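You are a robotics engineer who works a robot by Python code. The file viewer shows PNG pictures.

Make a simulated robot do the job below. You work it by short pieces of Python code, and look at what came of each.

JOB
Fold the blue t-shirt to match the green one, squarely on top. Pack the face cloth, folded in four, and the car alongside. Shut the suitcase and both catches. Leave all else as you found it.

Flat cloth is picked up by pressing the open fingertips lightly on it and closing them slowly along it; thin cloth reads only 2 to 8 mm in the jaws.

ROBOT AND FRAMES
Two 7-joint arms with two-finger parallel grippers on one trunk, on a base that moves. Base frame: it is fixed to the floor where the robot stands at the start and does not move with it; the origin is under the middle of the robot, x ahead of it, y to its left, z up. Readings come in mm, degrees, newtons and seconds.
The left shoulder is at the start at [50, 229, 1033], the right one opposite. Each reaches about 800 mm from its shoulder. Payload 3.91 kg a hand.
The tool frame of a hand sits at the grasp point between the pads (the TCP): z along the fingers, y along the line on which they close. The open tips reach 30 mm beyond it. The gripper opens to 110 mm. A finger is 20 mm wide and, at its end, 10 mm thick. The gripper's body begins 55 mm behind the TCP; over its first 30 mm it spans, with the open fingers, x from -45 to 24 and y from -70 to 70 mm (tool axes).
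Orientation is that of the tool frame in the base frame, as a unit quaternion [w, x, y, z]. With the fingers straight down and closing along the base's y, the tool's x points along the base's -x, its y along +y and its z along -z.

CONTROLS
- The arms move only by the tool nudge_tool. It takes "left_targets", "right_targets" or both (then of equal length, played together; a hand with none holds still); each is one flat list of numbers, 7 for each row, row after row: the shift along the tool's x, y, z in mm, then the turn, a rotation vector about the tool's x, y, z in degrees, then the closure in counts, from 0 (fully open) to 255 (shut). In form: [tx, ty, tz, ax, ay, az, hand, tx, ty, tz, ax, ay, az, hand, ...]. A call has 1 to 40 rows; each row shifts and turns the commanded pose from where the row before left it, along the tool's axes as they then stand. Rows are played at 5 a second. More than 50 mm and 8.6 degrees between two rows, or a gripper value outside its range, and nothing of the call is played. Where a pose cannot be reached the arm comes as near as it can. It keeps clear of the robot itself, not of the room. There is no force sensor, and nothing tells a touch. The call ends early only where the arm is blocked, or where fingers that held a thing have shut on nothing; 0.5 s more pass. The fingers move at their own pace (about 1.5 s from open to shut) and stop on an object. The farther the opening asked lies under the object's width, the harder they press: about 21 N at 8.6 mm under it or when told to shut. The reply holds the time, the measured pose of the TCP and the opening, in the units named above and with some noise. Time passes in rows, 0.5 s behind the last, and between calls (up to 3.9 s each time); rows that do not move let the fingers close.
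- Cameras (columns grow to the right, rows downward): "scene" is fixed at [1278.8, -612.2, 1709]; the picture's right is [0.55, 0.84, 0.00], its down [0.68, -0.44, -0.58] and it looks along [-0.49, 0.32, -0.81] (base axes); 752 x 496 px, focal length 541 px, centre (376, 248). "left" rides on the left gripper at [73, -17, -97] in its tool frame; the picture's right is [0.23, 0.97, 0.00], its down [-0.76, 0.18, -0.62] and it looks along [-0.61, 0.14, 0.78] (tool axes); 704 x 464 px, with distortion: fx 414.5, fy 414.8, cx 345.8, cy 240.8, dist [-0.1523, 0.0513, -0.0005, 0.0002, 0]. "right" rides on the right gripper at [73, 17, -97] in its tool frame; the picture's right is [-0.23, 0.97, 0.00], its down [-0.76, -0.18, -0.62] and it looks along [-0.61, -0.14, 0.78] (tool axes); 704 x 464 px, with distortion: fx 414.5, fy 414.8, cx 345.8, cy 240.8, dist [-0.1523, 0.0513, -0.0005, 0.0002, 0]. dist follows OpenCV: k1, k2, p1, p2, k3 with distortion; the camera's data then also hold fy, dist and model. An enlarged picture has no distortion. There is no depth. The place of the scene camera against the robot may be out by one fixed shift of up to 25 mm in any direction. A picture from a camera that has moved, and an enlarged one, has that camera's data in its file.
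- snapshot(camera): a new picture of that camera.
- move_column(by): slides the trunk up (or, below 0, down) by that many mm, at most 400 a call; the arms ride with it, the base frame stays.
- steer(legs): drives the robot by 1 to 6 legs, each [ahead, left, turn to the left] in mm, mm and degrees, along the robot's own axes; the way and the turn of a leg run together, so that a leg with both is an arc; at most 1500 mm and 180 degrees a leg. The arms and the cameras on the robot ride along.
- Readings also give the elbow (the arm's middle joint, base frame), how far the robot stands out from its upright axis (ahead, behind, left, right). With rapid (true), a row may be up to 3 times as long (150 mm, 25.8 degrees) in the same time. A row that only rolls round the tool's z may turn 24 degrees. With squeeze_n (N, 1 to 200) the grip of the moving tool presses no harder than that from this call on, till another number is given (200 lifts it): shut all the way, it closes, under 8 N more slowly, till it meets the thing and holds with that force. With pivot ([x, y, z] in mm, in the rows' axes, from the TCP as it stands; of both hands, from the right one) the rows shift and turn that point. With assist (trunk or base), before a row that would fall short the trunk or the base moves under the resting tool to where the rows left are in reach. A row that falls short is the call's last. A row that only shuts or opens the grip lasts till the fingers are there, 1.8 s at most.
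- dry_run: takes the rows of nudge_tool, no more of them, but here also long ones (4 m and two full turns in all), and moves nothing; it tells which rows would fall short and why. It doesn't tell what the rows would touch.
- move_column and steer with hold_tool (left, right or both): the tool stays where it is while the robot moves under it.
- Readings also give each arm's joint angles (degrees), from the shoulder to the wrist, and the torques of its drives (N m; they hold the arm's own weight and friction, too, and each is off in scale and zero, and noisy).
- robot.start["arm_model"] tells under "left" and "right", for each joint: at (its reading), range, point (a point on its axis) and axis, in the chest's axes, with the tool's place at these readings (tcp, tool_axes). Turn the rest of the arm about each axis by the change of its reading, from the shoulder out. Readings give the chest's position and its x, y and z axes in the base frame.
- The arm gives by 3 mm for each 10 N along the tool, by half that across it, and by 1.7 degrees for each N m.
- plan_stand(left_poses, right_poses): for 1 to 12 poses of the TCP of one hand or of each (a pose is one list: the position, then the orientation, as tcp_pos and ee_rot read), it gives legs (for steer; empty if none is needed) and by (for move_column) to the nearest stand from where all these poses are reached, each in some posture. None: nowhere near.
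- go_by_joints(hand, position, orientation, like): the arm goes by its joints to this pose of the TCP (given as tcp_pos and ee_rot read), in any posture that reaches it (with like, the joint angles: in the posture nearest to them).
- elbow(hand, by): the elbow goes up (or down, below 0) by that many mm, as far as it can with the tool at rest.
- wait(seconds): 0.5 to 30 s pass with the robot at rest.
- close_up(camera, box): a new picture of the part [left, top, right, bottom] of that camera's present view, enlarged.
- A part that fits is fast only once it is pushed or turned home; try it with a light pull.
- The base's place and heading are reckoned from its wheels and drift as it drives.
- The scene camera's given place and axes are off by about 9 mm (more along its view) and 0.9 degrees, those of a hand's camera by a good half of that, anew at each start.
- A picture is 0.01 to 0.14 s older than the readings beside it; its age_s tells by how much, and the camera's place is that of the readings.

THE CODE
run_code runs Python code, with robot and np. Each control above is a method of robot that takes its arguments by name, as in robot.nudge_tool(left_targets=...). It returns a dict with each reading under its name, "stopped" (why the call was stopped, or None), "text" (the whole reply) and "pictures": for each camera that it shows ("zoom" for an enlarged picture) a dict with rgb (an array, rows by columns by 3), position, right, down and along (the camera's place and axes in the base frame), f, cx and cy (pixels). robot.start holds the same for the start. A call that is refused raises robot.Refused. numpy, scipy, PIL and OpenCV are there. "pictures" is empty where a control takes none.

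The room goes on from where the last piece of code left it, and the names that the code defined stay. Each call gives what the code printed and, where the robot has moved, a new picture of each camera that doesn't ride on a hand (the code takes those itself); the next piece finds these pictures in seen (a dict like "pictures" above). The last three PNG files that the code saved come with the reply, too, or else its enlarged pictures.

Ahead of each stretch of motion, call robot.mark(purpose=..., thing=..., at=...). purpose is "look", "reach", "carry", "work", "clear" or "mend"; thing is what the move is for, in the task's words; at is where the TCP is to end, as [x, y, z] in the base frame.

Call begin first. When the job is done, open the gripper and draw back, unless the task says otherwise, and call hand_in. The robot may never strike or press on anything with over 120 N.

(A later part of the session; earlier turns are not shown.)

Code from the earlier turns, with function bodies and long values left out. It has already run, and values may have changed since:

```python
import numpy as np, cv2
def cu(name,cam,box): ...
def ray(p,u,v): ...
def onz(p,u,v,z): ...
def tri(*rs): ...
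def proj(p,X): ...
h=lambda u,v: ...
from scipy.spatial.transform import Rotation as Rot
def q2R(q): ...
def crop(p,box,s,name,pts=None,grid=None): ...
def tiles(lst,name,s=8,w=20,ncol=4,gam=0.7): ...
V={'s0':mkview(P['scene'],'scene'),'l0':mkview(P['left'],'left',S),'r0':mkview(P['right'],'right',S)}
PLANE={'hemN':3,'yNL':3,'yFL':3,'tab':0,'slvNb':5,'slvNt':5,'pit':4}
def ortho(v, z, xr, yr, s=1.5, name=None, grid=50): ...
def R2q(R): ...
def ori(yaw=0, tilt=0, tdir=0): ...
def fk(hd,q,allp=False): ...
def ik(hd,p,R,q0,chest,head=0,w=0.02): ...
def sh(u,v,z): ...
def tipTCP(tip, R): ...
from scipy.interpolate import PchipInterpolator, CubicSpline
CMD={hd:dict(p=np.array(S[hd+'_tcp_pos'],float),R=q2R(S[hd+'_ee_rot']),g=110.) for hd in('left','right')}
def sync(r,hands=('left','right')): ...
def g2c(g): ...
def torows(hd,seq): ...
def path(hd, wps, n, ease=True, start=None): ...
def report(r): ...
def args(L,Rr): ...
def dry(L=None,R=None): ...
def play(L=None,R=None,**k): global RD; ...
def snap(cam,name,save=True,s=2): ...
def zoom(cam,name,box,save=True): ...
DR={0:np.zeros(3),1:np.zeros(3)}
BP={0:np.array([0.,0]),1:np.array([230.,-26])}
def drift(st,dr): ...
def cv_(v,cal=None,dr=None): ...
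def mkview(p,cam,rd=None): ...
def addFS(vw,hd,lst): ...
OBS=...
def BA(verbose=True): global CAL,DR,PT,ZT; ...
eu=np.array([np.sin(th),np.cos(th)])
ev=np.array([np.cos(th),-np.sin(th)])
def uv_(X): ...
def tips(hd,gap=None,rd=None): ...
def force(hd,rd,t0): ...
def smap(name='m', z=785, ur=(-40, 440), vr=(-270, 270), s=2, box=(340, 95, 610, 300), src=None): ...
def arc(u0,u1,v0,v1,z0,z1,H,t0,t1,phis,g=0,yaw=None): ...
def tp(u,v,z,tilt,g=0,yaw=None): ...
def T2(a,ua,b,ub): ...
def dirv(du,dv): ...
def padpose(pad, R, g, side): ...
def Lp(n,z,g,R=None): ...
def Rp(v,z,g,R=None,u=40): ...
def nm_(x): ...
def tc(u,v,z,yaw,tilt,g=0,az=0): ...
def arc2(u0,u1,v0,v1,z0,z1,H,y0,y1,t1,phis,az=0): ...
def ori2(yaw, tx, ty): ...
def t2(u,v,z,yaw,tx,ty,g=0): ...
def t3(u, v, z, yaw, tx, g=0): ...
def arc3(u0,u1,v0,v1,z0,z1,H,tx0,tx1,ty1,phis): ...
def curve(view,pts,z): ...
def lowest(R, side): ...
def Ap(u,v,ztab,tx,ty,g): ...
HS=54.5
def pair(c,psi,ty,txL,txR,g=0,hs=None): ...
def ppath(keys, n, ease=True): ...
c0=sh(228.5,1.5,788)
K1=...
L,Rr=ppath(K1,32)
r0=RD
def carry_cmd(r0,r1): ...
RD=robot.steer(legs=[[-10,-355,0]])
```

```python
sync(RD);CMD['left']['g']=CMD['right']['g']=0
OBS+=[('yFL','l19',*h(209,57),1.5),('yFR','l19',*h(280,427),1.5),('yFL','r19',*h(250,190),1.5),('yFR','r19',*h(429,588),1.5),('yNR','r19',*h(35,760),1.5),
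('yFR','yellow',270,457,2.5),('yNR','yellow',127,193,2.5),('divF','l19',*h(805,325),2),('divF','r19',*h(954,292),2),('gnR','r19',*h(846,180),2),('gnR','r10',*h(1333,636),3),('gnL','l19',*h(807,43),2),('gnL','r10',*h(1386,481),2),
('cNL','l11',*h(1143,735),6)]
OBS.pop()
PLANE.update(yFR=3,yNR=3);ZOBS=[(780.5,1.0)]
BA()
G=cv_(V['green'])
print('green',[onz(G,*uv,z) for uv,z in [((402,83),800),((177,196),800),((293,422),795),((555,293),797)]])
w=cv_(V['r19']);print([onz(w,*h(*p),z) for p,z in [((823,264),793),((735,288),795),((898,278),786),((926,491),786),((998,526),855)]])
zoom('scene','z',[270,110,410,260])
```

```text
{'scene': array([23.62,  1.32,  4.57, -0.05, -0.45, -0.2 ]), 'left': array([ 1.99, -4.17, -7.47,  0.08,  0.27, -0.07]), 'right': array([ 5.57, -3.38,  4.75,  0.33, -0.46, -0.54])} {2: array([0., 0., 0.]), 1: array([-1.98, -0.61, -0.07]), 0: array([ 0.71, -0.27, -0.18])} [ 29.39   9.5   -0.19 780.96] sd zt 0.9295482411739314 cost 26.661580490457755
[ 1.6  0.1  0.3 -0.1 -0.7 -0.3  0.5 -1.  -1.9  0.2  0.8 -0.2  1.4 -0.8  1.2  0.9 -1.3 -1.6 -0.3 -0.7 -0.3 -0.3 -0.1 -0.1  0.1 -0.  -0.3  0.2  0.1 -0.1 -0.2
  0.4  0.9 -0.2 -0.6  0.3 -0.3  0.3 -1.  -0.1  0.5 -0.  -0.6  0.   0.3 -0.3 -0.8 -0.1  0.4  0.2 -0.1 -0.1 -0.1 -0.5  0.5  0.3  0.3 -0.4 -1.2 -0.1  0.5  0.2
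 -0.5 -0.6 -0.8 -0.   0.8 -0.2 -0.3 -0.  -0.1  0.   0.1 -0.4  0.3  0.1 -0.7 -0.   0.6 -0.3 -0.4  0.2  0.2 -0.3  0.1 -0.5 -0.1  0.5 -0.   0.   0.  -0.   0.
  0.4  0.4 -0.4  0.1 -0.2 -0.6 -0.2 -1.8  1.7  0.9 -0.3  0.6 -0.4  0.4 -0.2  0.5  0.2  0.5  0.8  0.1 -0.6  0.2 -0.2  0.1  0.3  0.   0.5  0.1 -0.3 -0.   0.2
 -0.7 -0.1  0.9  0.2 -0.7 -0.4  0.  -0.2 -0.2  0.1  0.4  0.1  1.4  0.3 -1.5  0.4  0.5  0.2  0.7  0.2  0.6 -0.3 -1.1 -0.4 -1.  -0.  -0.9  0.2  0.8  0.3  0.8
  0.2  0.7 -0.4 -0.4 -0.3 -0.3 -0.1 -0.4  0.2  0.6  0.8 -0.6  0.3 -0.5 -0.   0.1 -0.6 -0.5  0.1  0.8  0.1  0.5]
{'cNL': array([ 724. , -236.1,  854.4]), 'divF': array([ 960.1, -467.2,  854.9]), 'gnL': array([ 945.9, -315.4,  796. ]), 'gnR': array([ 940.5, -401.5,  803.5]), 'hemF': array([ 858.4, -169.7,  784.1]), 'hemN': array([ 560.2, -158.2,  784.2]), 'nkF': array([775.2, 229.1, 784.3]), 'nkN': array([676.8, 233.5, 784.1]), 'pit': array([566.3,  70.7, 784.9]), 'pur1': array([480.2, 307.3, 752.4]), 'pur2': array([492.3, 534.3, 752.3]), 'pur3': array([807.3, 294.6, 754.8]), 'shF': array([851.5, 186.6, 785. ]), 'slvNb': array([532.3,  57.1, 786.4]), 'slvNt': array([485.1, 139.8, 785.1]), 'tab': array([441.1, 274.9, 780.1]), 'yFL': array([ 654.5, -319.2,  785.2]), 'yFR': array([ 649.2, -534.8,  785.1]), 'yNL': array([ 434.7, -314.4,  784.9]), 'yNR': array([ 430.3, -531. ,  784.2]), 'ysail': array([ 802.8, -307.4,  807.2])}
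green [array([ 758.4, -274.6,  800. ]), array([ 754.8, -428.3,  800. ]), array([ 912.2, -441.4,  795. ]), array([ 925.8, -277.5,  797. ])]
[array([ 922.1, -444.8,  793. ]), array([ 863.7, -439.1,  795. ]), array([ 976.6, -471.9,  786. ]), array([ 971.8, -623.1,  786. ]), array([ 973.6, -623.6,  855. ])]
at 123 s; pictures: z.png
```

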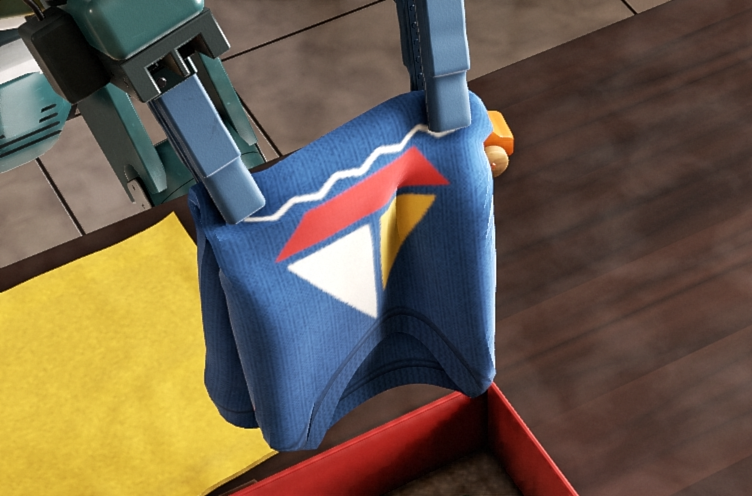

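```python
def T3(*a):
    X,e=tri(*[ray(cv_(V[a[i]]),*a[i+1]) for i in range(0,len(a),2)]);return X,e
print('hem R',T3('l19',h(353,370),'r19',h(400,355)))
print('hem R',T3('z',(225,425),'r19',h(400,355)))
print('chest L',T3('z',(483,396),'l19',h(590,42)))
for z in (880,895,910): print(z,'chestR',onz(cv_(V['z']),280,450,z),'hemL',onz(cv_(V['l19']),*h(312,100),z))
print('tips',tips('left').mean(0),tips('right').mean(0))
print('lid top right inner',T3('case',(125,408),'l19',h(1042,735)))
print('lid top left',T3('case',(657,124),'l18',(552,337)))
print('lid hinge left',T3('r18',(503,214),'l18',(398,214)))
```

```text
hem R (array([ 684.1, -383.9,  921.1]), [0.4, 0.4])
hem R (array([ 684.5, -392.8,  875.8]), [0.2, 0.2])
chest L (array([ 771.2, -269.3,  910.7]), [1.2, 1.2])
880 chestR [ 720.4 -375.6  880. ] hemL [ 686.2 -297.6  880. ]
895 chestR [ 730.8 -379.5  895. ] hemL [ 685.  -290.6  895. ]
910 chestR [ 741.1 -383.4  910. ] hemL [ 683.9 -283.5  910. ]
tips [ 727.7 -266.7 1072.6] [ 720.7 -374.9 1076.8]
lid top right inner (array([1046.7, -624.5, 1111.2]), [4.9, 4.9])
lid top left (array([1060.2, -236.3, 1104.7]), [4.6, 4.6])
lid hinge left (array([ 978.4, -234.8,  866.5]), [1.6, 1.6])
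at 123 s; pictures: none, as the robot has not moved
```

```python
cur=(tips('left').mean(0)+tips('right').mean(0))/2;print(cur)
yc=lambda x:-351.5-0.052*(x-772)
K2=[(0,*cur,90.1,-28,-9,12,0),(.5,850,yc(850)+6,1078,90,-50,-9,12,0),(1,978,yc(978),1055,90,-72,-9,12,0)]
L,Rr=ppath(K2,16)
K3=[(0,978,yc(978),1055,90,-72,-9,12,0),(.2,975,yc(975),1005,90,-70,-9,12,0),(.42,920,yc(920),958,90,-60,-9,12,0),(.65,860,yc(860),902,90,-48,-9,12,0),(.85,808,yc(808),852,90,-36,-9,12,0),(1,772,yc(772),820,90,-28,-9,12,0)]
L3,R3=ppath(K3,22)
dry(L+L3,Rr+R3)
```

```text
[ 724.2 -320.8 1074.7]
left_targets 38 max step 19.8 3.4
right_targets 38 max step 19.8 3.4
every row is in reach
at 123 s; pictures: scene
```

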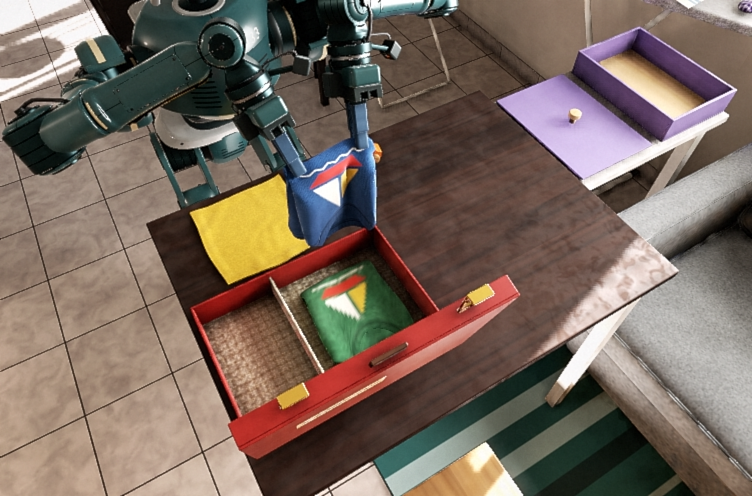

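```python
play(L,Rr)
zoom('scene','z',[270,200,470,400]);snap('left','l20');snap('right','r20')
```

```text
t 127.0 stopped None base [226.0, -344.4, 0.5] chest [227.6, -346.1, 1033.8]
left [953.6, -301.9, 1061.3] err [-0.1  0.  -0.1] 0.2 gap 6.5 q [100.6, 16.3, -91.5, 67.4, 41.1, -44.6, -24.8] tau [14.34, 0.53, 4.52, -2.58, -0.7, 0.17, -0.05]
right [949.6, -421.3, 1067.1] err [1.5 0.1 0.8] 0.4 gap 7.6 q [99.7, 22.7, -88.6, 73.0, -140.7, 47.9, -24.3] tau [18.42, 1.18, 5.05, -2.01, -0.94, -0.25, 0.03]
at 128 s; pictures: scene, z.png, l20.png, r20.png
```

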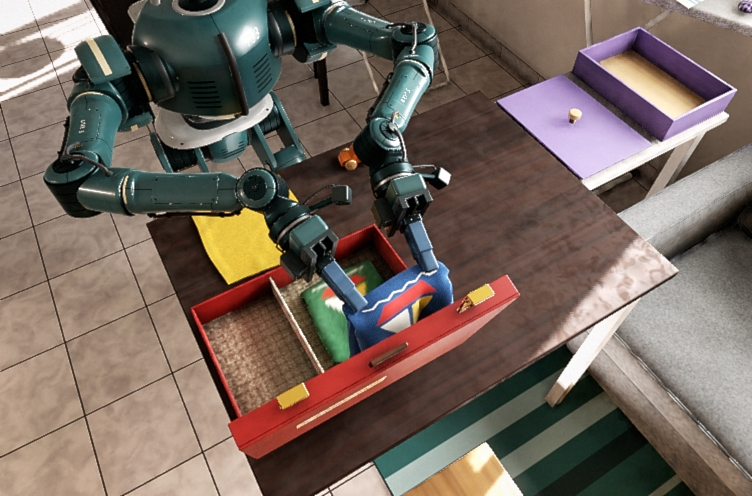

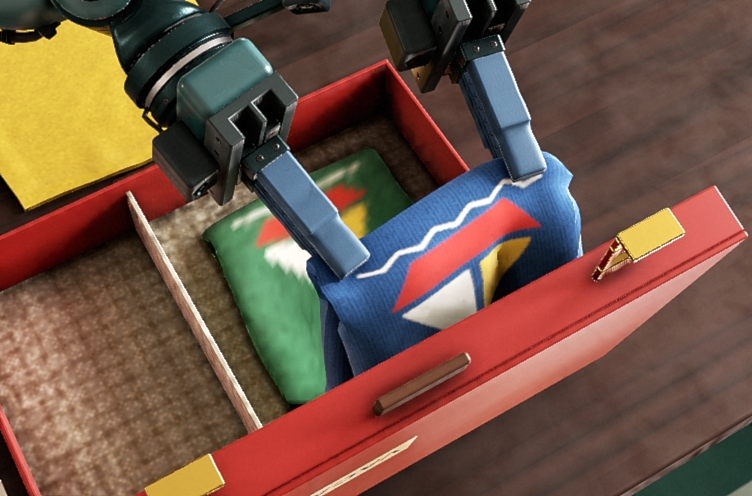

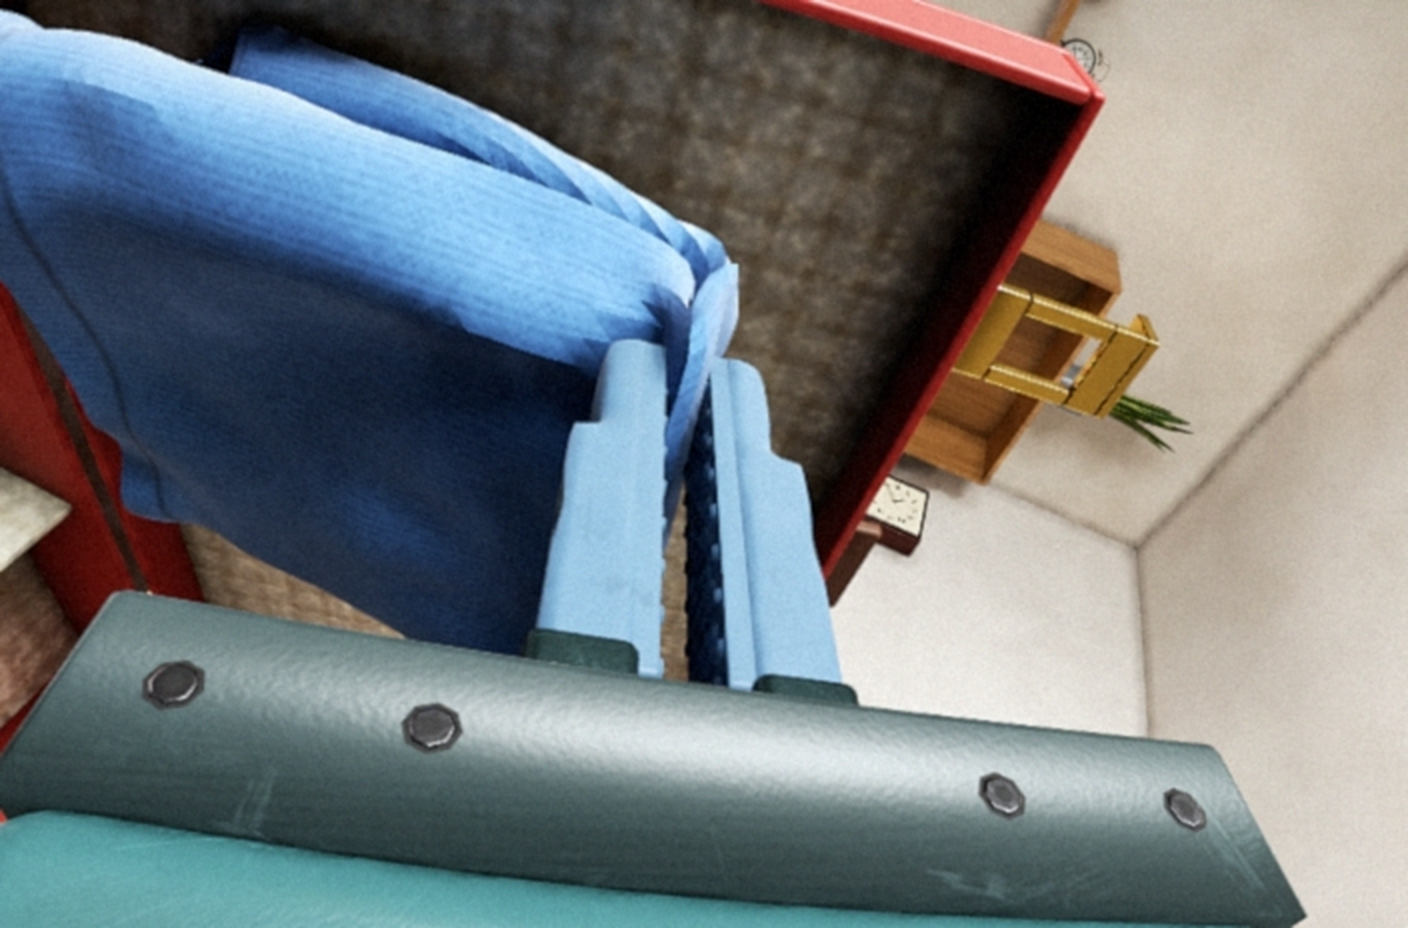

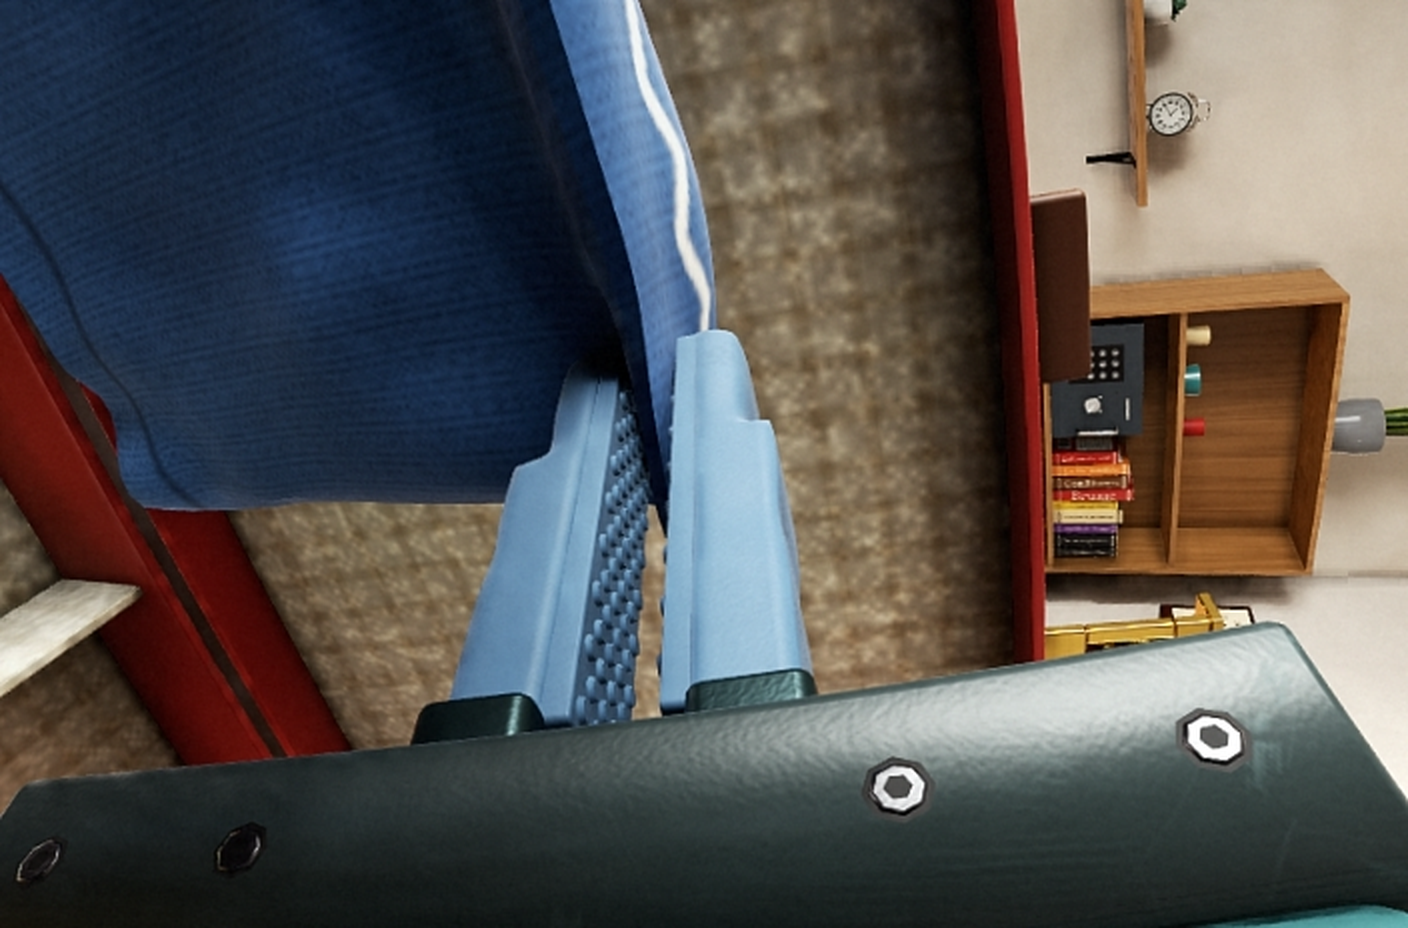

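```python
print('hem R',T3('l20',h(124,505),'r20',h(128,492)))
print('div',T3('l20',h(70,507),'r20',h(140,592)))
print('lid TL corner',T3('l20',h(1102,96),'latchL',(540,124)))
print('latch L tip',T3('l20',h(1143,315),'latchL',(424,180)),T3('l20',h(1158,343),'latchL',(465,242)),T3('l20',h(1103,417),'latchL',(338,315)))
print('tab',T3('r20',h(1083,189),'green',(532,354)),T3('r20',h(1090,375),'green',(410,415)))
zoom('left','l20z',[440,110,620,240]);zoom('right','r20z',[500,270,660,340]);zoom('right','r20t',[480,70,640,210])
```

```text
hem R (array([ 965.9, -428.5,  894.2]), [1.7, 1.7])
div (array([ 974.7, -472.9,  843.2]), [3.0, 3.0])
lid TL corner (array([1058.4, -249.5, 1109.3]), [5.2, 5.2])
latch L tip (array([1070.2, -297.5, 1147.3]), [4.0, 4.0]) (array([1090.9, -311.3, 1164.1]), [6.3, 6.3]) (array([1088.8, -339.8, 1163.1]), [6.3, 6.3])
tab (array([1074.2, -413.2, 1128.5]), [0.4, 0.4]) (array([1070.5, -461. , 1128.3]), [0.3, 0.3])
at 128 s; pictures: l20z.png, r20z.png, r20t.png
```

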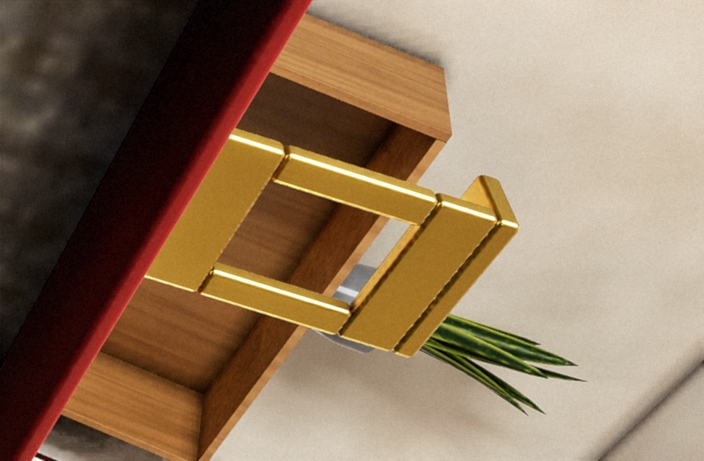

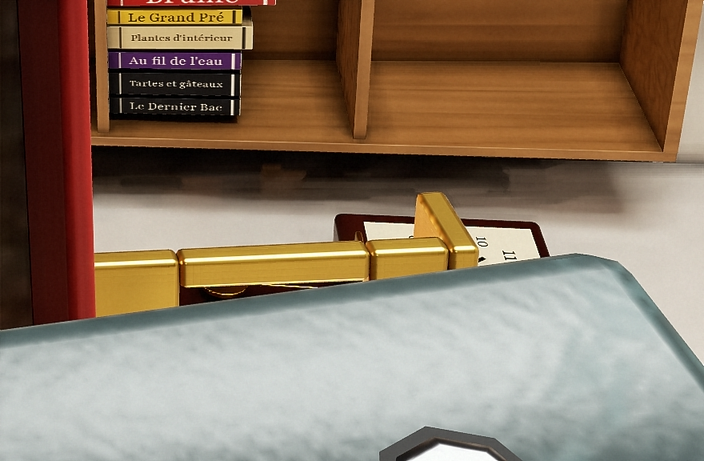

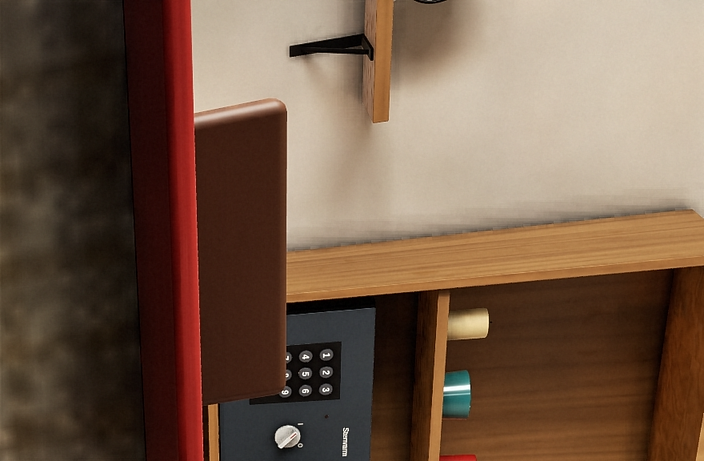

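```python
K3=[(0,978,yc(978),1055,90,-72,-9,12,0),(.25,1008,yc(1000),1040,90,-76,-9,12,0),(.42,1002,yc(1000),1014,90,-76,-9,12,0),(.7,970,yc(970),982,90,-72,-9,12,0),(1,935,yc(935),948,90,-66,-9,12,0)]
L,Rr=ppath(K3,12,ease=False)
dry(L,Rr)
play(L,Rr)
zoom('scene','z',[270,200,470,400]);snap('left','l21',s=1.5);snap('right','r21',s=1.5)
```

```text
left_targets 12 max step 15.7 2.0
right_targets 12 max step 15.7 2.0
every row is in reach
t 131.2 stopped None base [226.0, -344.4, 0.5] chest [227.6, -346.2, 1034.2]
left [911.0, -299.6, 956.8] err [-0.7  0.1 -0.4] 0.1 gap 6.5 q [92.0, 22.1, -93.3, 81.6, 32.0, -49.5, -14.8] tau [13.29, 0.41, 5.01, -2.06, -0.61, -0.09, -0.09]
right [907.0, -419.2, 962.8] err [ 0.8 -0.   0.8] 0.1 gap 7.6 q [91.1, 27.7, -90.8, 86.4, -149.4, 52.8, -13.5] tau [16.63, 1.31, 5.46, -1.56, -1.15, 0.06, 0.11]
at 131 s; pictures: scene, z.png, l21.png, r21.png
```

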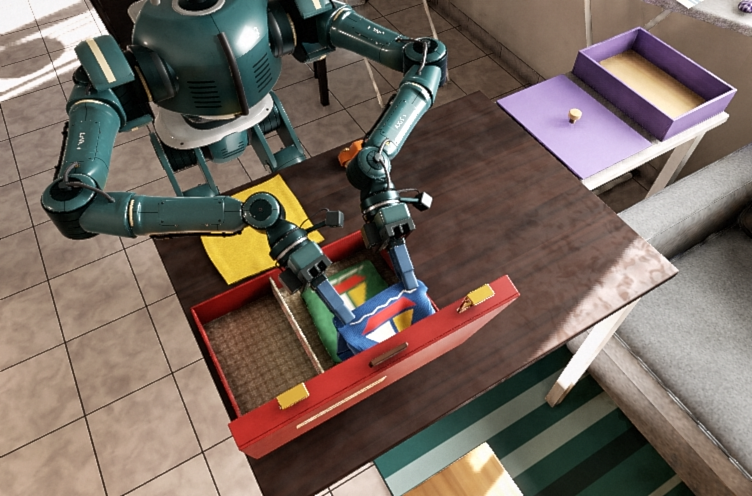

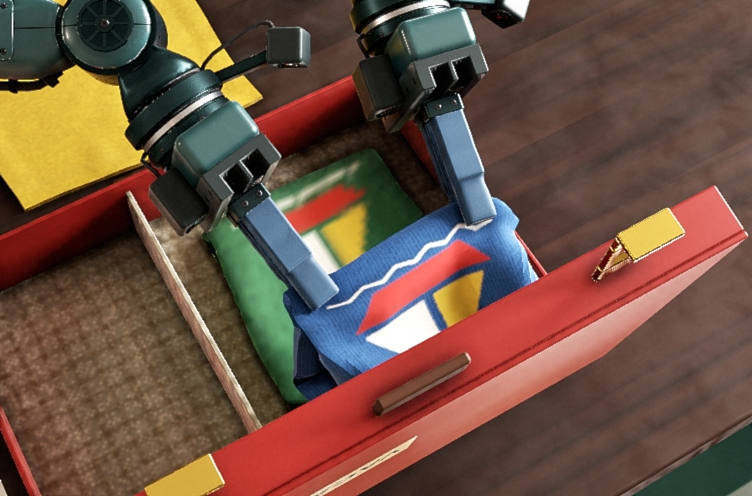

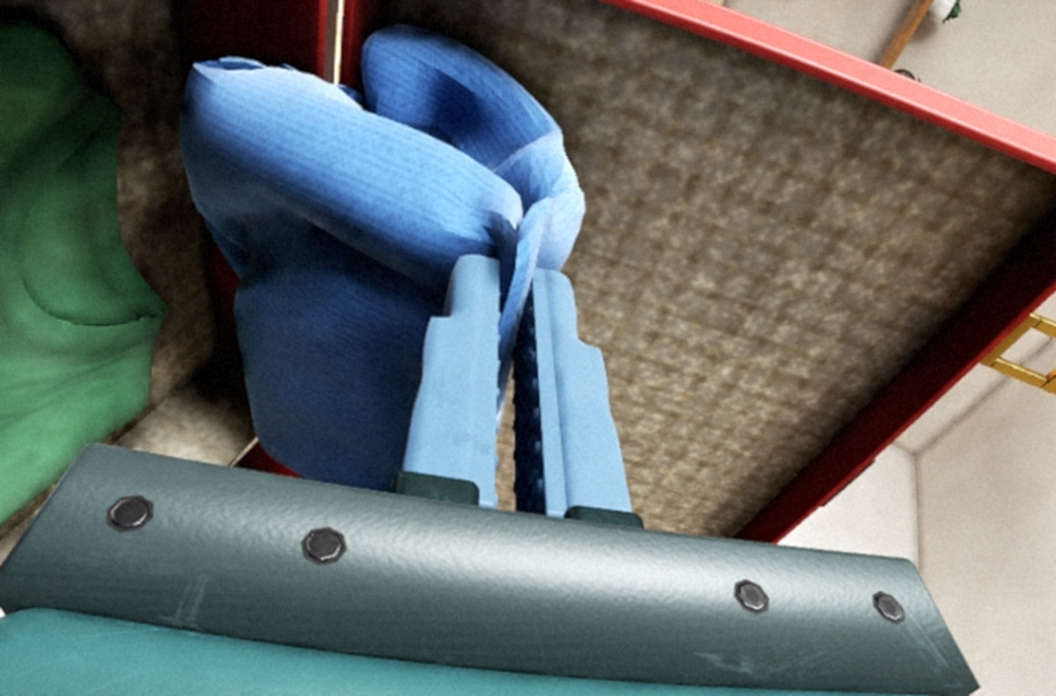

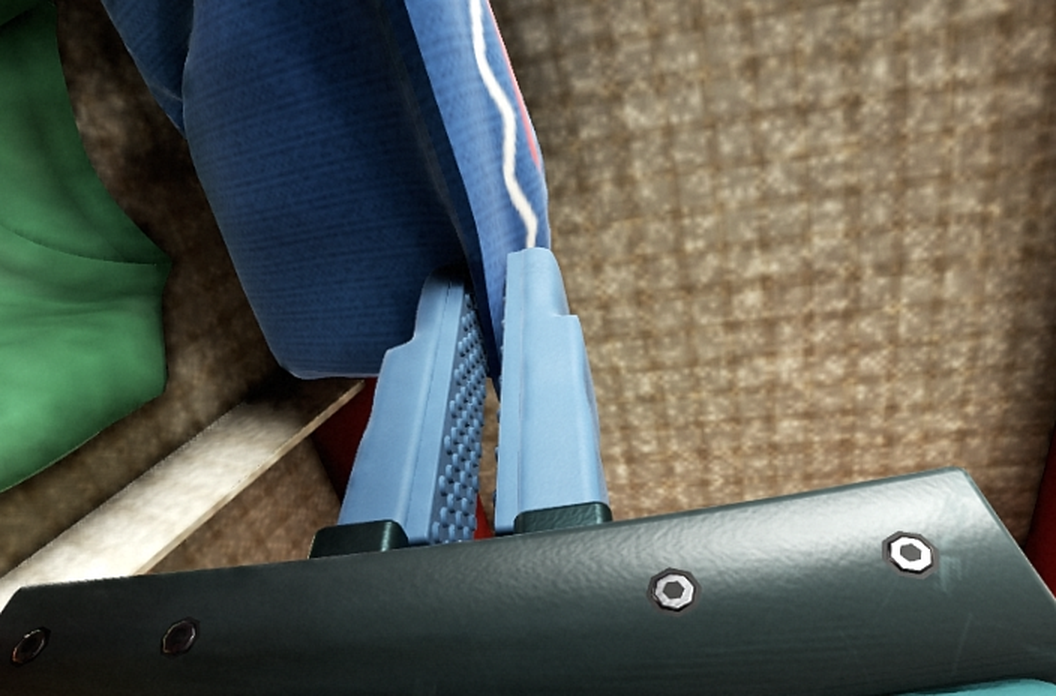

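```python
K4=[(0,935,yc(935),948,90,-66,-9,12,0),(.36,868,yc(868),905,90,-53,-9,12,0),(.72,808,yc(808),858,90,-39,-9,12,0),(1,775,yc(775),824,90,-29,-9,12,0)]
L,Rr=ppath(K4,16)
dry(L,Rr)
play(L,Rr)
zoom('scene','z',[270,220,450,385]);snap('left','l22',s=1.5);snap('right','r22',s=1.5)
```

```text
left_targets 16 max step 15.8 3.1
right_targets 16 max step 15.8 3.1
every row is in reach
t 135.1 stopped None base [226.0, -344.4, 0.5] chest [227.5, -346.2, 1034.3]
left [763.5, -292.1, 847.4] err [-0.5 -0.1  0.8] 0.3 gap 6.5 q [90.4, 28.8, -94.7, 99.9, 64.6, -66.6, -18.4] tau [10.38, 0.26, 4.2, -0.01, -0.09, -0.19, 0.03]
right [759.9, -411.9, 851.9] err [ 1.6 -0.5  0.6] 0.4 gap 7.6 q [88.4, 33.3, -91.8, 103.7, -117.3, 68.3, -13.9] tau [13.7, 1.17, 4.77, 0.08, -0.25, -0.06, 0.02]
at 136 s; pictures: scene, z.png, l22.png, r22.png
```

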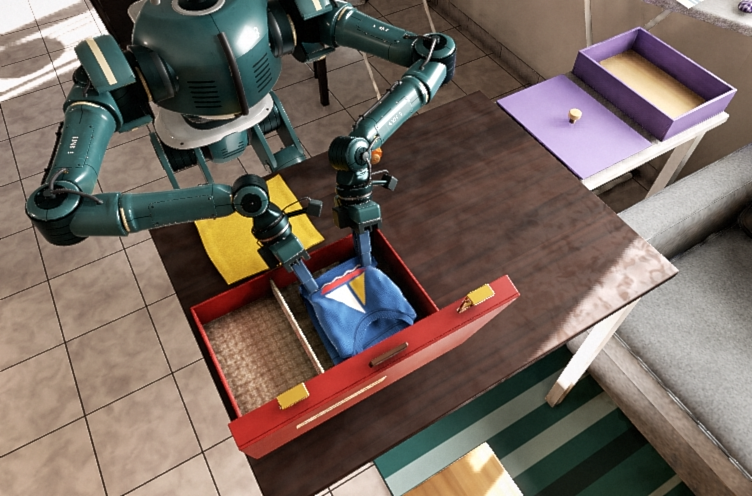

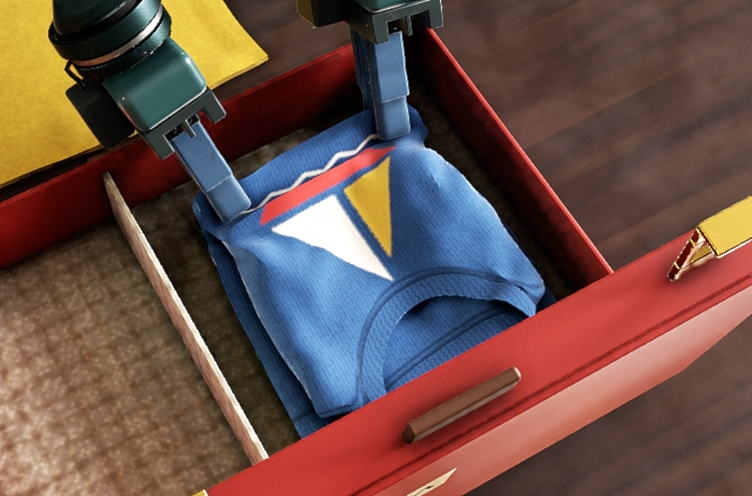

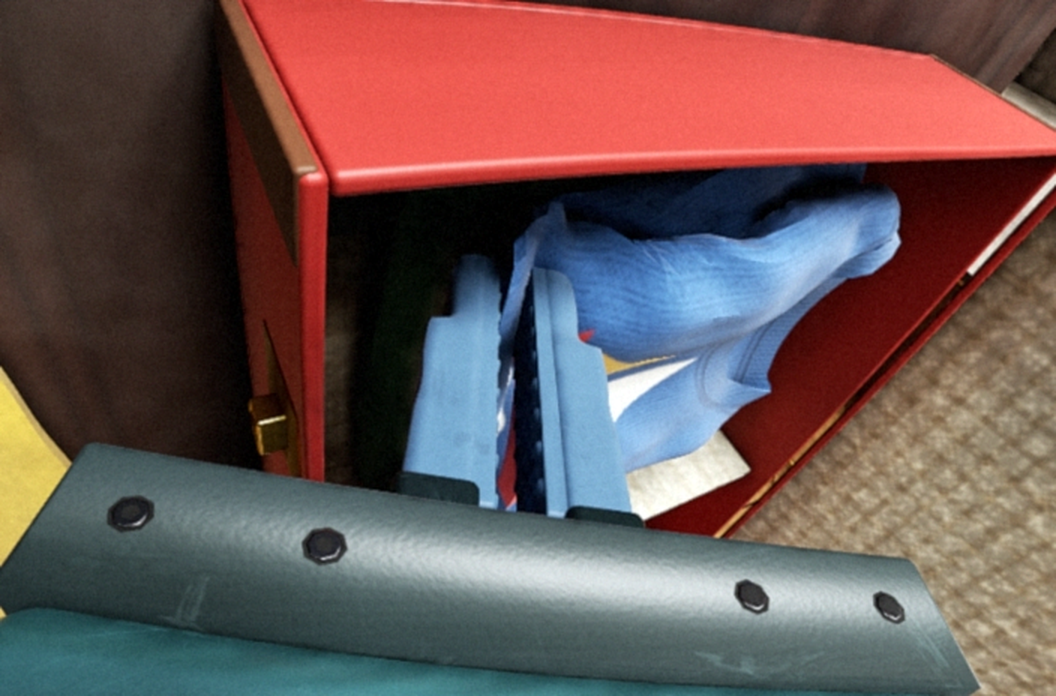

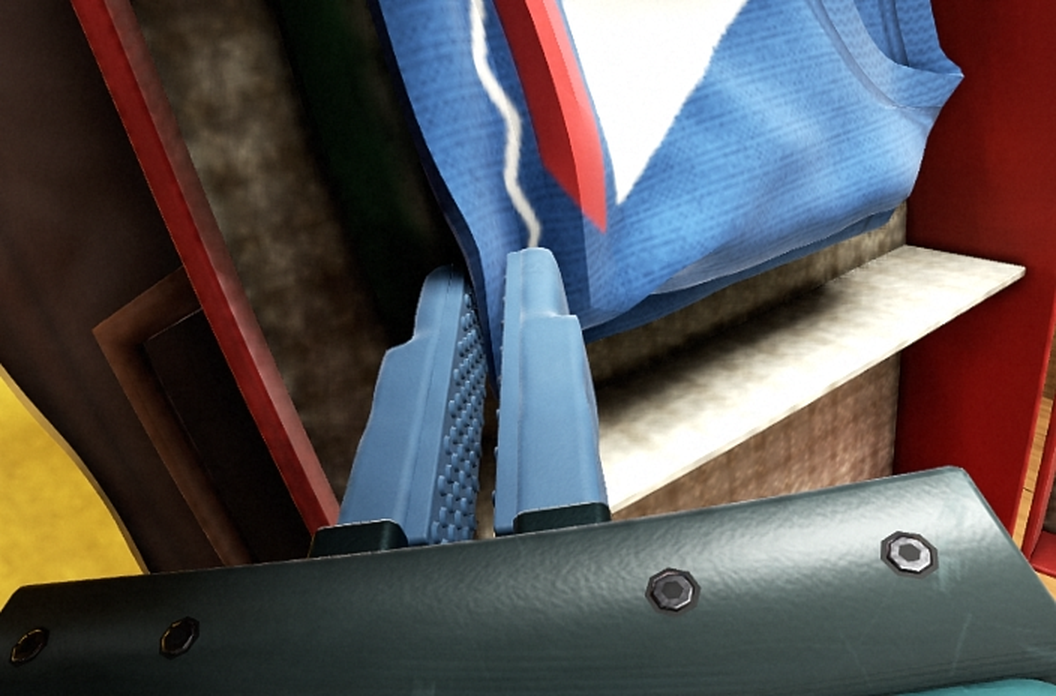

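```python
h15=lambda u,v:((u+.5)/1.5-.5,(v+.5)/1.5-.5)
print('neck R',T3('l22',h15(771,391),'r22',h15(962,74)))
print('shoulder R',T3('z',(322,417),'r22',h15(908,198)))
print('sail W corner',T3('z',(272,230),'r22',h15(620,201)))
print('shoulder L',T3('z',(544,290),'l22',h15(898,205)))
print('hem L',T3('z',(555,300),'l22',h15(865,170)))
w=cv_(V['r22'])
for z in (795,802): print('green near edge',[onz(w,*h15(*p),z) for p in [(275,0),(312,180),(375,325)]],'hem side',[onz(w,*h15(*p),z+5) for p in [(590,340),(890,215)]])
G=cv_(V['green']);print('green sail',onz(G,259,220,806),'wave',onz(G,218,188,805),onz(G,387,101,805))
ortho(V['z'],825,(700,1000),(-520,-200),2.5,'o.png')
```

```text
neck R (array([ 938.5, -395.4,  830.7]), [3.1, 3.1])
shoulder R (array([ 924.7, -431.9,  824. ]), [0.1, 0.1])
sail W corner (array([ 804.7, -395.5,  832.8]), [1.0, 1.0])
shoulder L (array([ 927.1, -281.2,  829.2]), [3.8, 3.8])
hem L (array([ 928.1, -276.2,  812. ]), [6.9, 6.9])
green near edge [array([ 752.3, -331.4,  795. ]), array([ 745.8, -371.9,  795. ]), array([ 747.4, -412.3,  795. ])] hem side [array([ 805.4, -441.4,  800. ]), array([ 948.7, -448.6,  800. ])]
green near edge [array([ 751.3, -332.6,  802. ]), array([ 745.1, -371.3,  802. ]), array([ 746.6, -409.9,  802. ])] hem side [array([ 802. , -437.7,  807. ]), array([ 938.8, -444.5,  807. ])]
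green sail [ 798.2 -397.1  806. ] wave [ 765.9 -406.4  805. ] [ 767.6 -291.   805. ]
at 136 s; pictures: o.png
```

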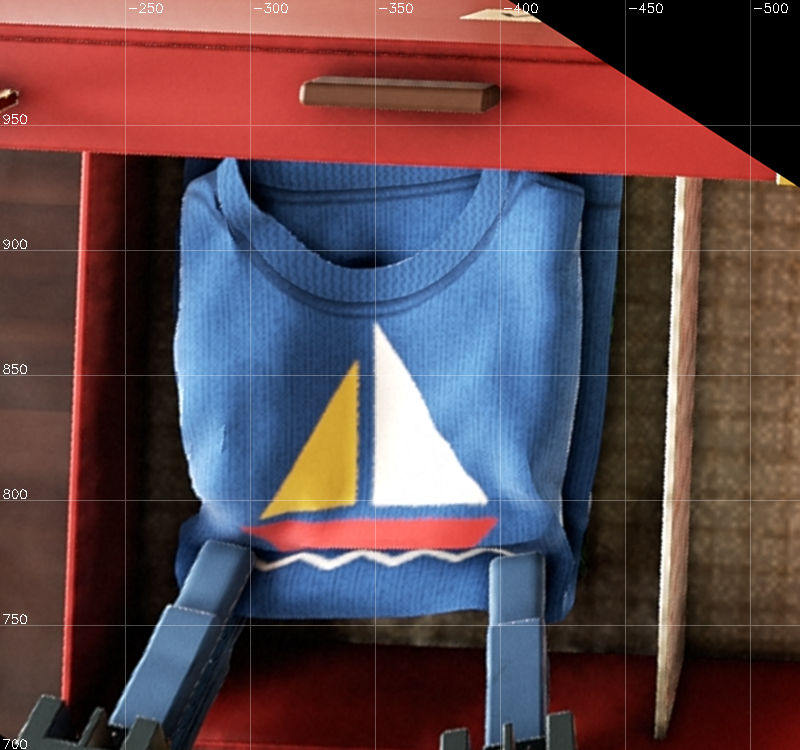

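```python
K5=[(0,774,yc(774),824,90,-27,-9,12,17),(.25,768,yc(768),828,90,-10,-9,12,17),(.45,759,yc(760),826,90,4,-9,12,16),(.6,755,yc(756),821,90,7,-9,12,16),(1,760,yc(756),890,90,4,-9,12,16)]
a=pair(K5[0][1:4],*K5[0][4:])
L,Rr=ppath(K5,13,ease=False);L=[a[0]]+L;Rr=[a[1]]+Rr
dry(L,Rr)
robot.mark(purpose='clear',thing='blue t-shirt',at=list(map(float,L[-1][0])))
play(L,Rr)
zoom('scene','z',[270,220,450,385]);snap('left','l23',s=1.5);snap('right','r23',s=1.5)
```

```text
left_targets 14 max step 23.0 6.1
right_targets 14 max step 23.0 6.1
every row is in reach
t 143.7 stopped None base [226.0, -344.4, 0.5] chest [227.7, -345.8, 1035.7]
left [764.2, -291.9, 916.2] err [-0.7 -0.1  0.1] 0.3 gap 15.5 q [94.9, 16.6, -85.1, 68.1, 100.8, -93.3, -40.3] tau [12.71, -0.61, 4.34, -0.95, 0.14, 0.04, -0.06]
right [759.9, -411.1, 920.9] err [0.9 0.1 0.1] 0.4 gap 15.8 q [93.7, 22.8, -82.7, 74.3, -79.3, 91.6, -33.4] tau [16.78, 0.79, 4.51, 0.09, 0.23, -0.23, 0.03]
at 144 s; pictures: scene, z.png, l23.png, r23.png
```

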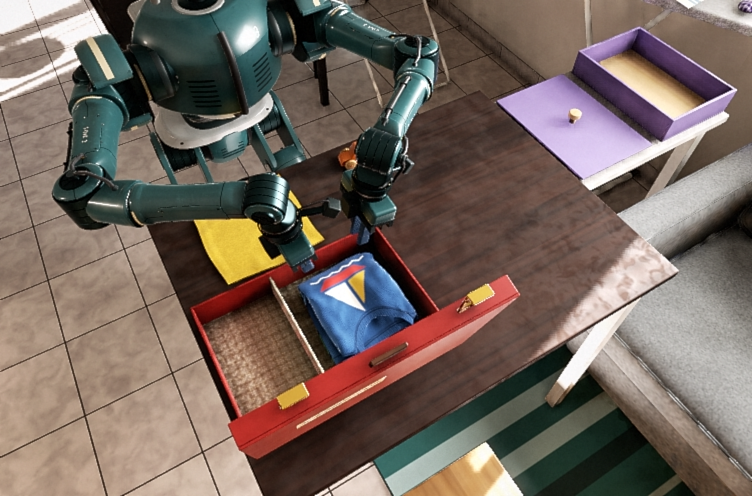

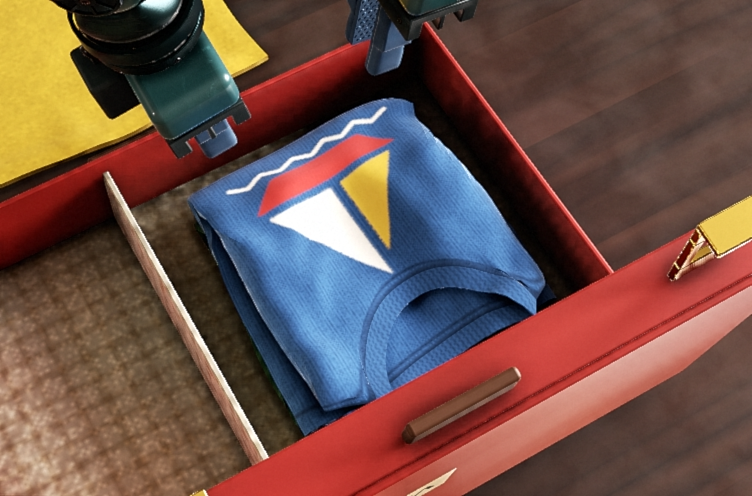

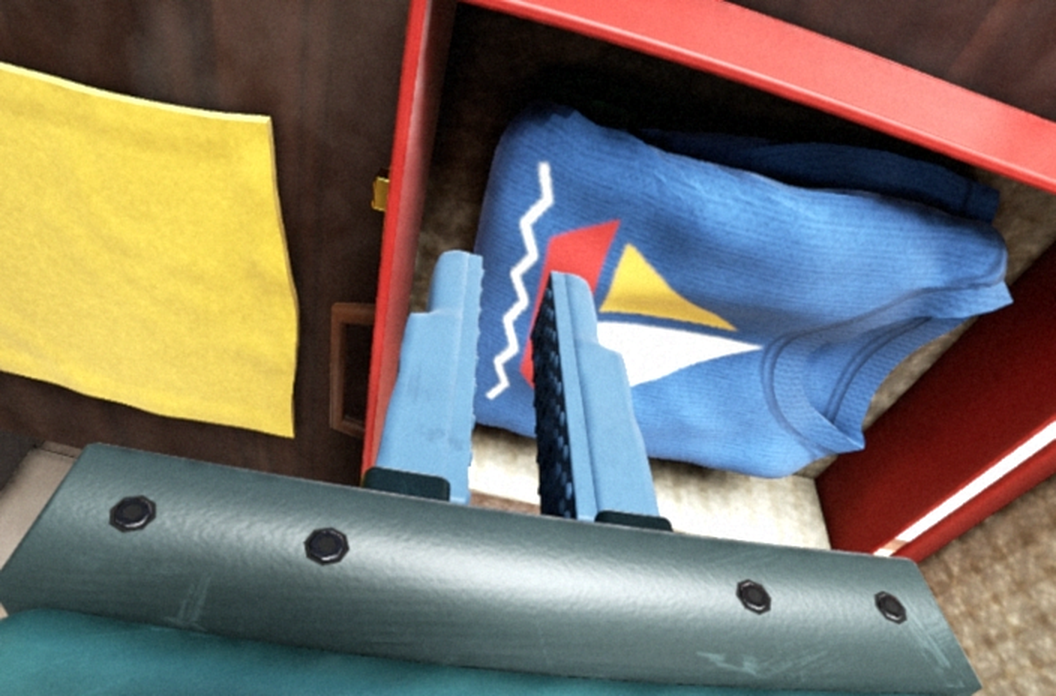

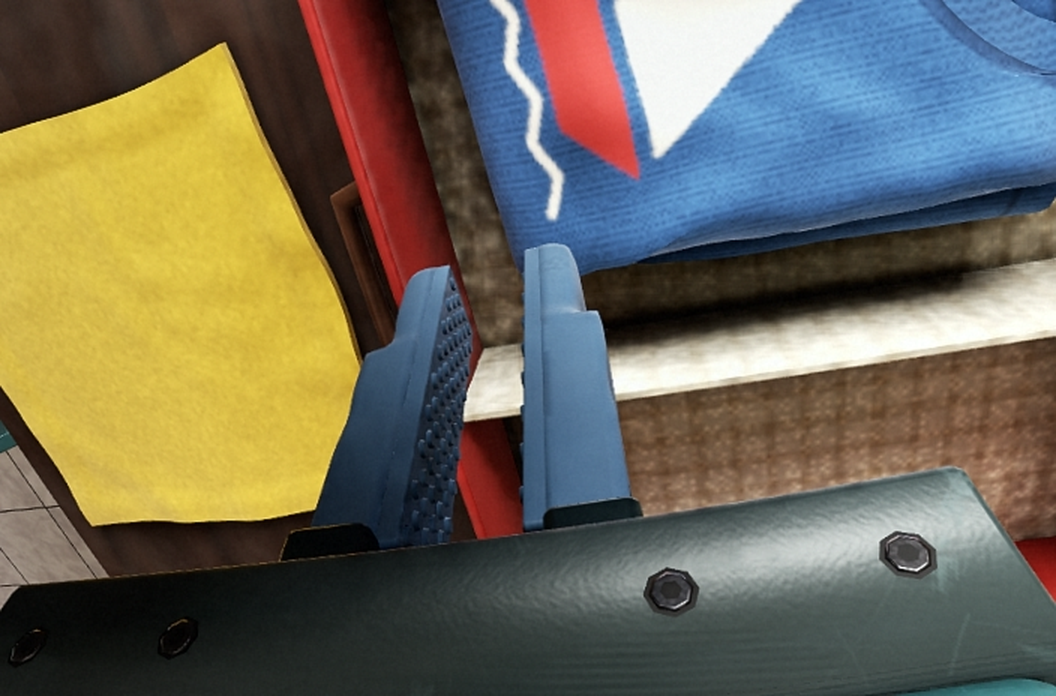

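```python
for n,a,b in [('wave L',(385,109),(543,163)),('hull L',(392,138),(619,219)),('ysail L',(389,151),(627,242)),('ysail tip',(388,250),(736,330)),('wsail tip',(392,272),(762,348)),('wave R',(228,192),(488,398)),('near L',(405,99),(545,103)),('shoulder L',(544,290),(1000,235))]:
    print(n,T3('z',a,'l23',h15(*b)))
print('neck R',T3('l23',h15(864,447),'r22',h15(962,74)),'neck L',T3('l23',h15(1013,301),'l22',h15(900,243)))
print('wsail corner',T3('z',(271,219),'r23',h15(656,157)))
print('divider near top',T3('z',(106,173),'r23',h15(465,419)))
print('knob L',T3('l23',h15(373,193),'l22',h15(256,425)))
zoom('scene','yl',[175,160,340,295]);ortho(V['yl'],784,(380,740),(-640,-250),2.5,'o.png')
```

```text
wave L (array([ 764.8, -288.9,  832.3]), [0.4, 0.4])
hull L (array([ 790.9, -298.9,  838.8]), [1.1, 1.1])
ysail L (array([ 796.9, -306.2,  838. ]), [0.1, 0.1])
ysail tip (array([ 852.2, -341.6,  826.4]), [0.0, 0.0])
wsail tip (array([ 866.4, -347.8,  826.1]), [0.2, 0.2])
wave R (array([ 764.8, -405.3,  830.7]), [0.8, 0.8])
near L (array([ 761.8, -272.1,  827.4]), [0.0, 0.0])
shoulder L (array([ 924.8, -276.5,  822.3]), [1.7, 1.7])
neck R (array([ 943.4, -394.6,  828.5]), [2.7, 2.7]) neck L (array([ 937.3, -297.4,  833.3]), [2.4, 2.4])
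wsail corner (array([ 799.2, -393.5,  836.3]), [0.3, 0.3])
divider near top (array([ 717.7, -465.4,  841.9]), [0.9, 0.9])
knob L (array([ 713. , -313.6,  829.2]), [0.6, 0.6])
at 144 s; pictures: yl.png, o.png
```

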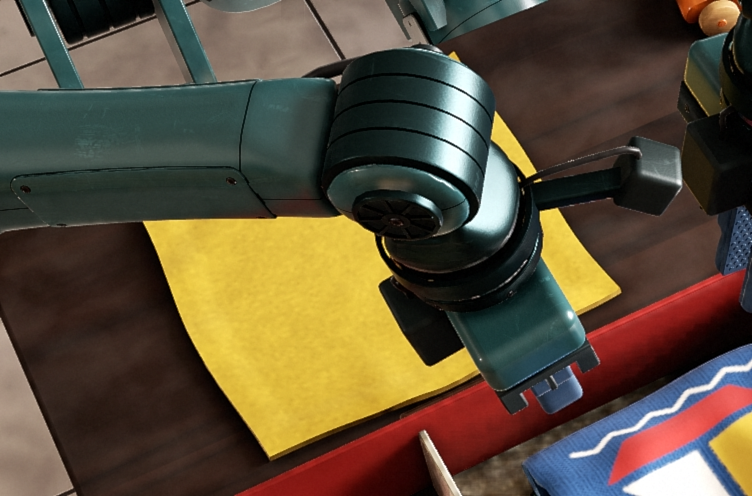

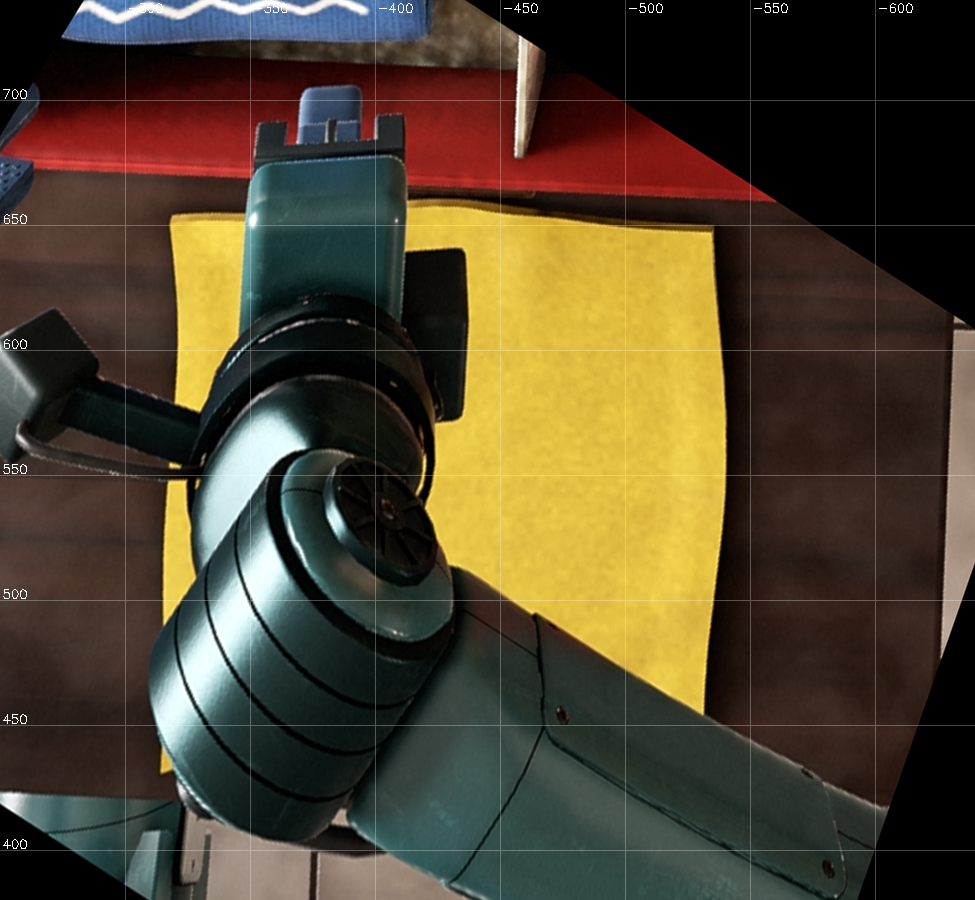

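```python
Yw=cv_(V['yellow'])
YC={n:onz(Yw,*uv,784.5) for n,uv in dict(NL=(454,52),NR=(127,193),FR=(270,457),FL=(621,291),Nm=(290,128),Fm=(450,385),Nl=(425,71),Nr=(165,182),Fl=(590,308),Fr=(305,443)).items()};print(YC)
# frame for the face cloth
O=np.array([432.5,-422.7]);th=np.radians(1.2);eu=np.array([np.sin(th),np.cos(th)]);ev=np.array([np.cos(th),-np.sin(th)]);YW=-1.2
print({n:uv_(x) for n,x in YC.items()})
for cz in (1033,1100):
  ch=np.array([227.6,-346,cz])
  for hd,w_ in(('left',tc(88,20,781,-90,0)),('right',tc(-88,20,785,-90,0))):
    print(cz,hd,w_[0],ik(hd,w_[0],w_[1],np.array(RD[hd+'_joint angles']),ch,.5))
L=path('left',[tc(110,200,895,-90,0,28)+(.35,),tc(90,40,850,-90,0,28)+(.8,),tc(88,20,802,-90,0,28)+(1,)],16)
Rr=path('right',[tc(-35,200,900,-90,0,28)+(.35,),tc(-86,40,852,-90,0,28)+(.8,),tc(-88,20,805,-90,0,28)+(1,)],16)
dry(L,Rr)
```

```text
{'NL': array([ 432.5, -314.4,  784.5]), 'NR': array([ 429.5, -531. ,  784.5]), 'FR': array([ 648.2, -534.3,  784.5]), 'FL': array([ 653.7, -318.4,  784.5]), 'Nm': array([ 434.9, -427.7,  784.5]), 'Fm': array([ 658.9, -430.7,  784.5]), 'Nl': array([ 437.2, -337. ,  784.5]), 'Nr': array([ 433.8, -508.6,  784.5]), 'Fl': array([ 654.7, -339.3,  784.5]), 'Fr': array([ 650.2, -514.6,  784.5])}
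{'NL': array([108.3,  -2.3]), 'NR': array([-108.3,   -0.7]), 'FR': array([-107.1,  218. ]), 'FL': array([108.9, 219. ]), 'Nm': array([-5. ,  2.5]), 'Fm': array([ -3.3, 226.5]), 'Nl': array([85.7,  2.9]), 'Nr': array([-85.8,   3.1]), 'Fl': array([ 88. , 220.4]), 'Fr': array([-87.3, 219.6])}
1033 left [ 454.3 -335.1  810. ] (array([ 84.4,  13.3, -93.5, 132.1,  82.8, -90.1,  27.2]), 0.0, 0.0, array([ 579.8,  -61.9, 1002.1]))
1033 right [ 450.7 -511.1  814. ] (array([ 60.7,  46.6, -69.4, 142. , -96.3, 106.8,   3.7]), 27.3, 7.4, array([ 482.5, -785.1,  928.2]))
1100 left [ 454.3 -335.1  810. ] (array([ 72.3,  14.5, -98.9, 128.9,  68.3, -90.6,  23.9]), 0.0, 0.0, array([ 564.7,  -55.4, 1004.2]))
1100 right [ 450.7 -511.1  814. ] (array([  56.5,   50.8,  -84. ,  142. , -114.7,   95.4,    1.1]), 17.3, 4.4, array([ 459.1, -800.6,  985.2]))
left_targets 16 max step 33.9 2.1
right_targets 16 max step 35.6 2.7
right hand would fall short: row 11, 12, 13, 14, 15 (row 11: joint 4 at its end (1 is at the shoulder); short by 4.0 mm and 0.0 degrees; the last pose is in reach with the trunk moved by -150.0 mm; with assist the robot looks for a place from which the rows are in reach)
at 144 s; pictures: scene
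```

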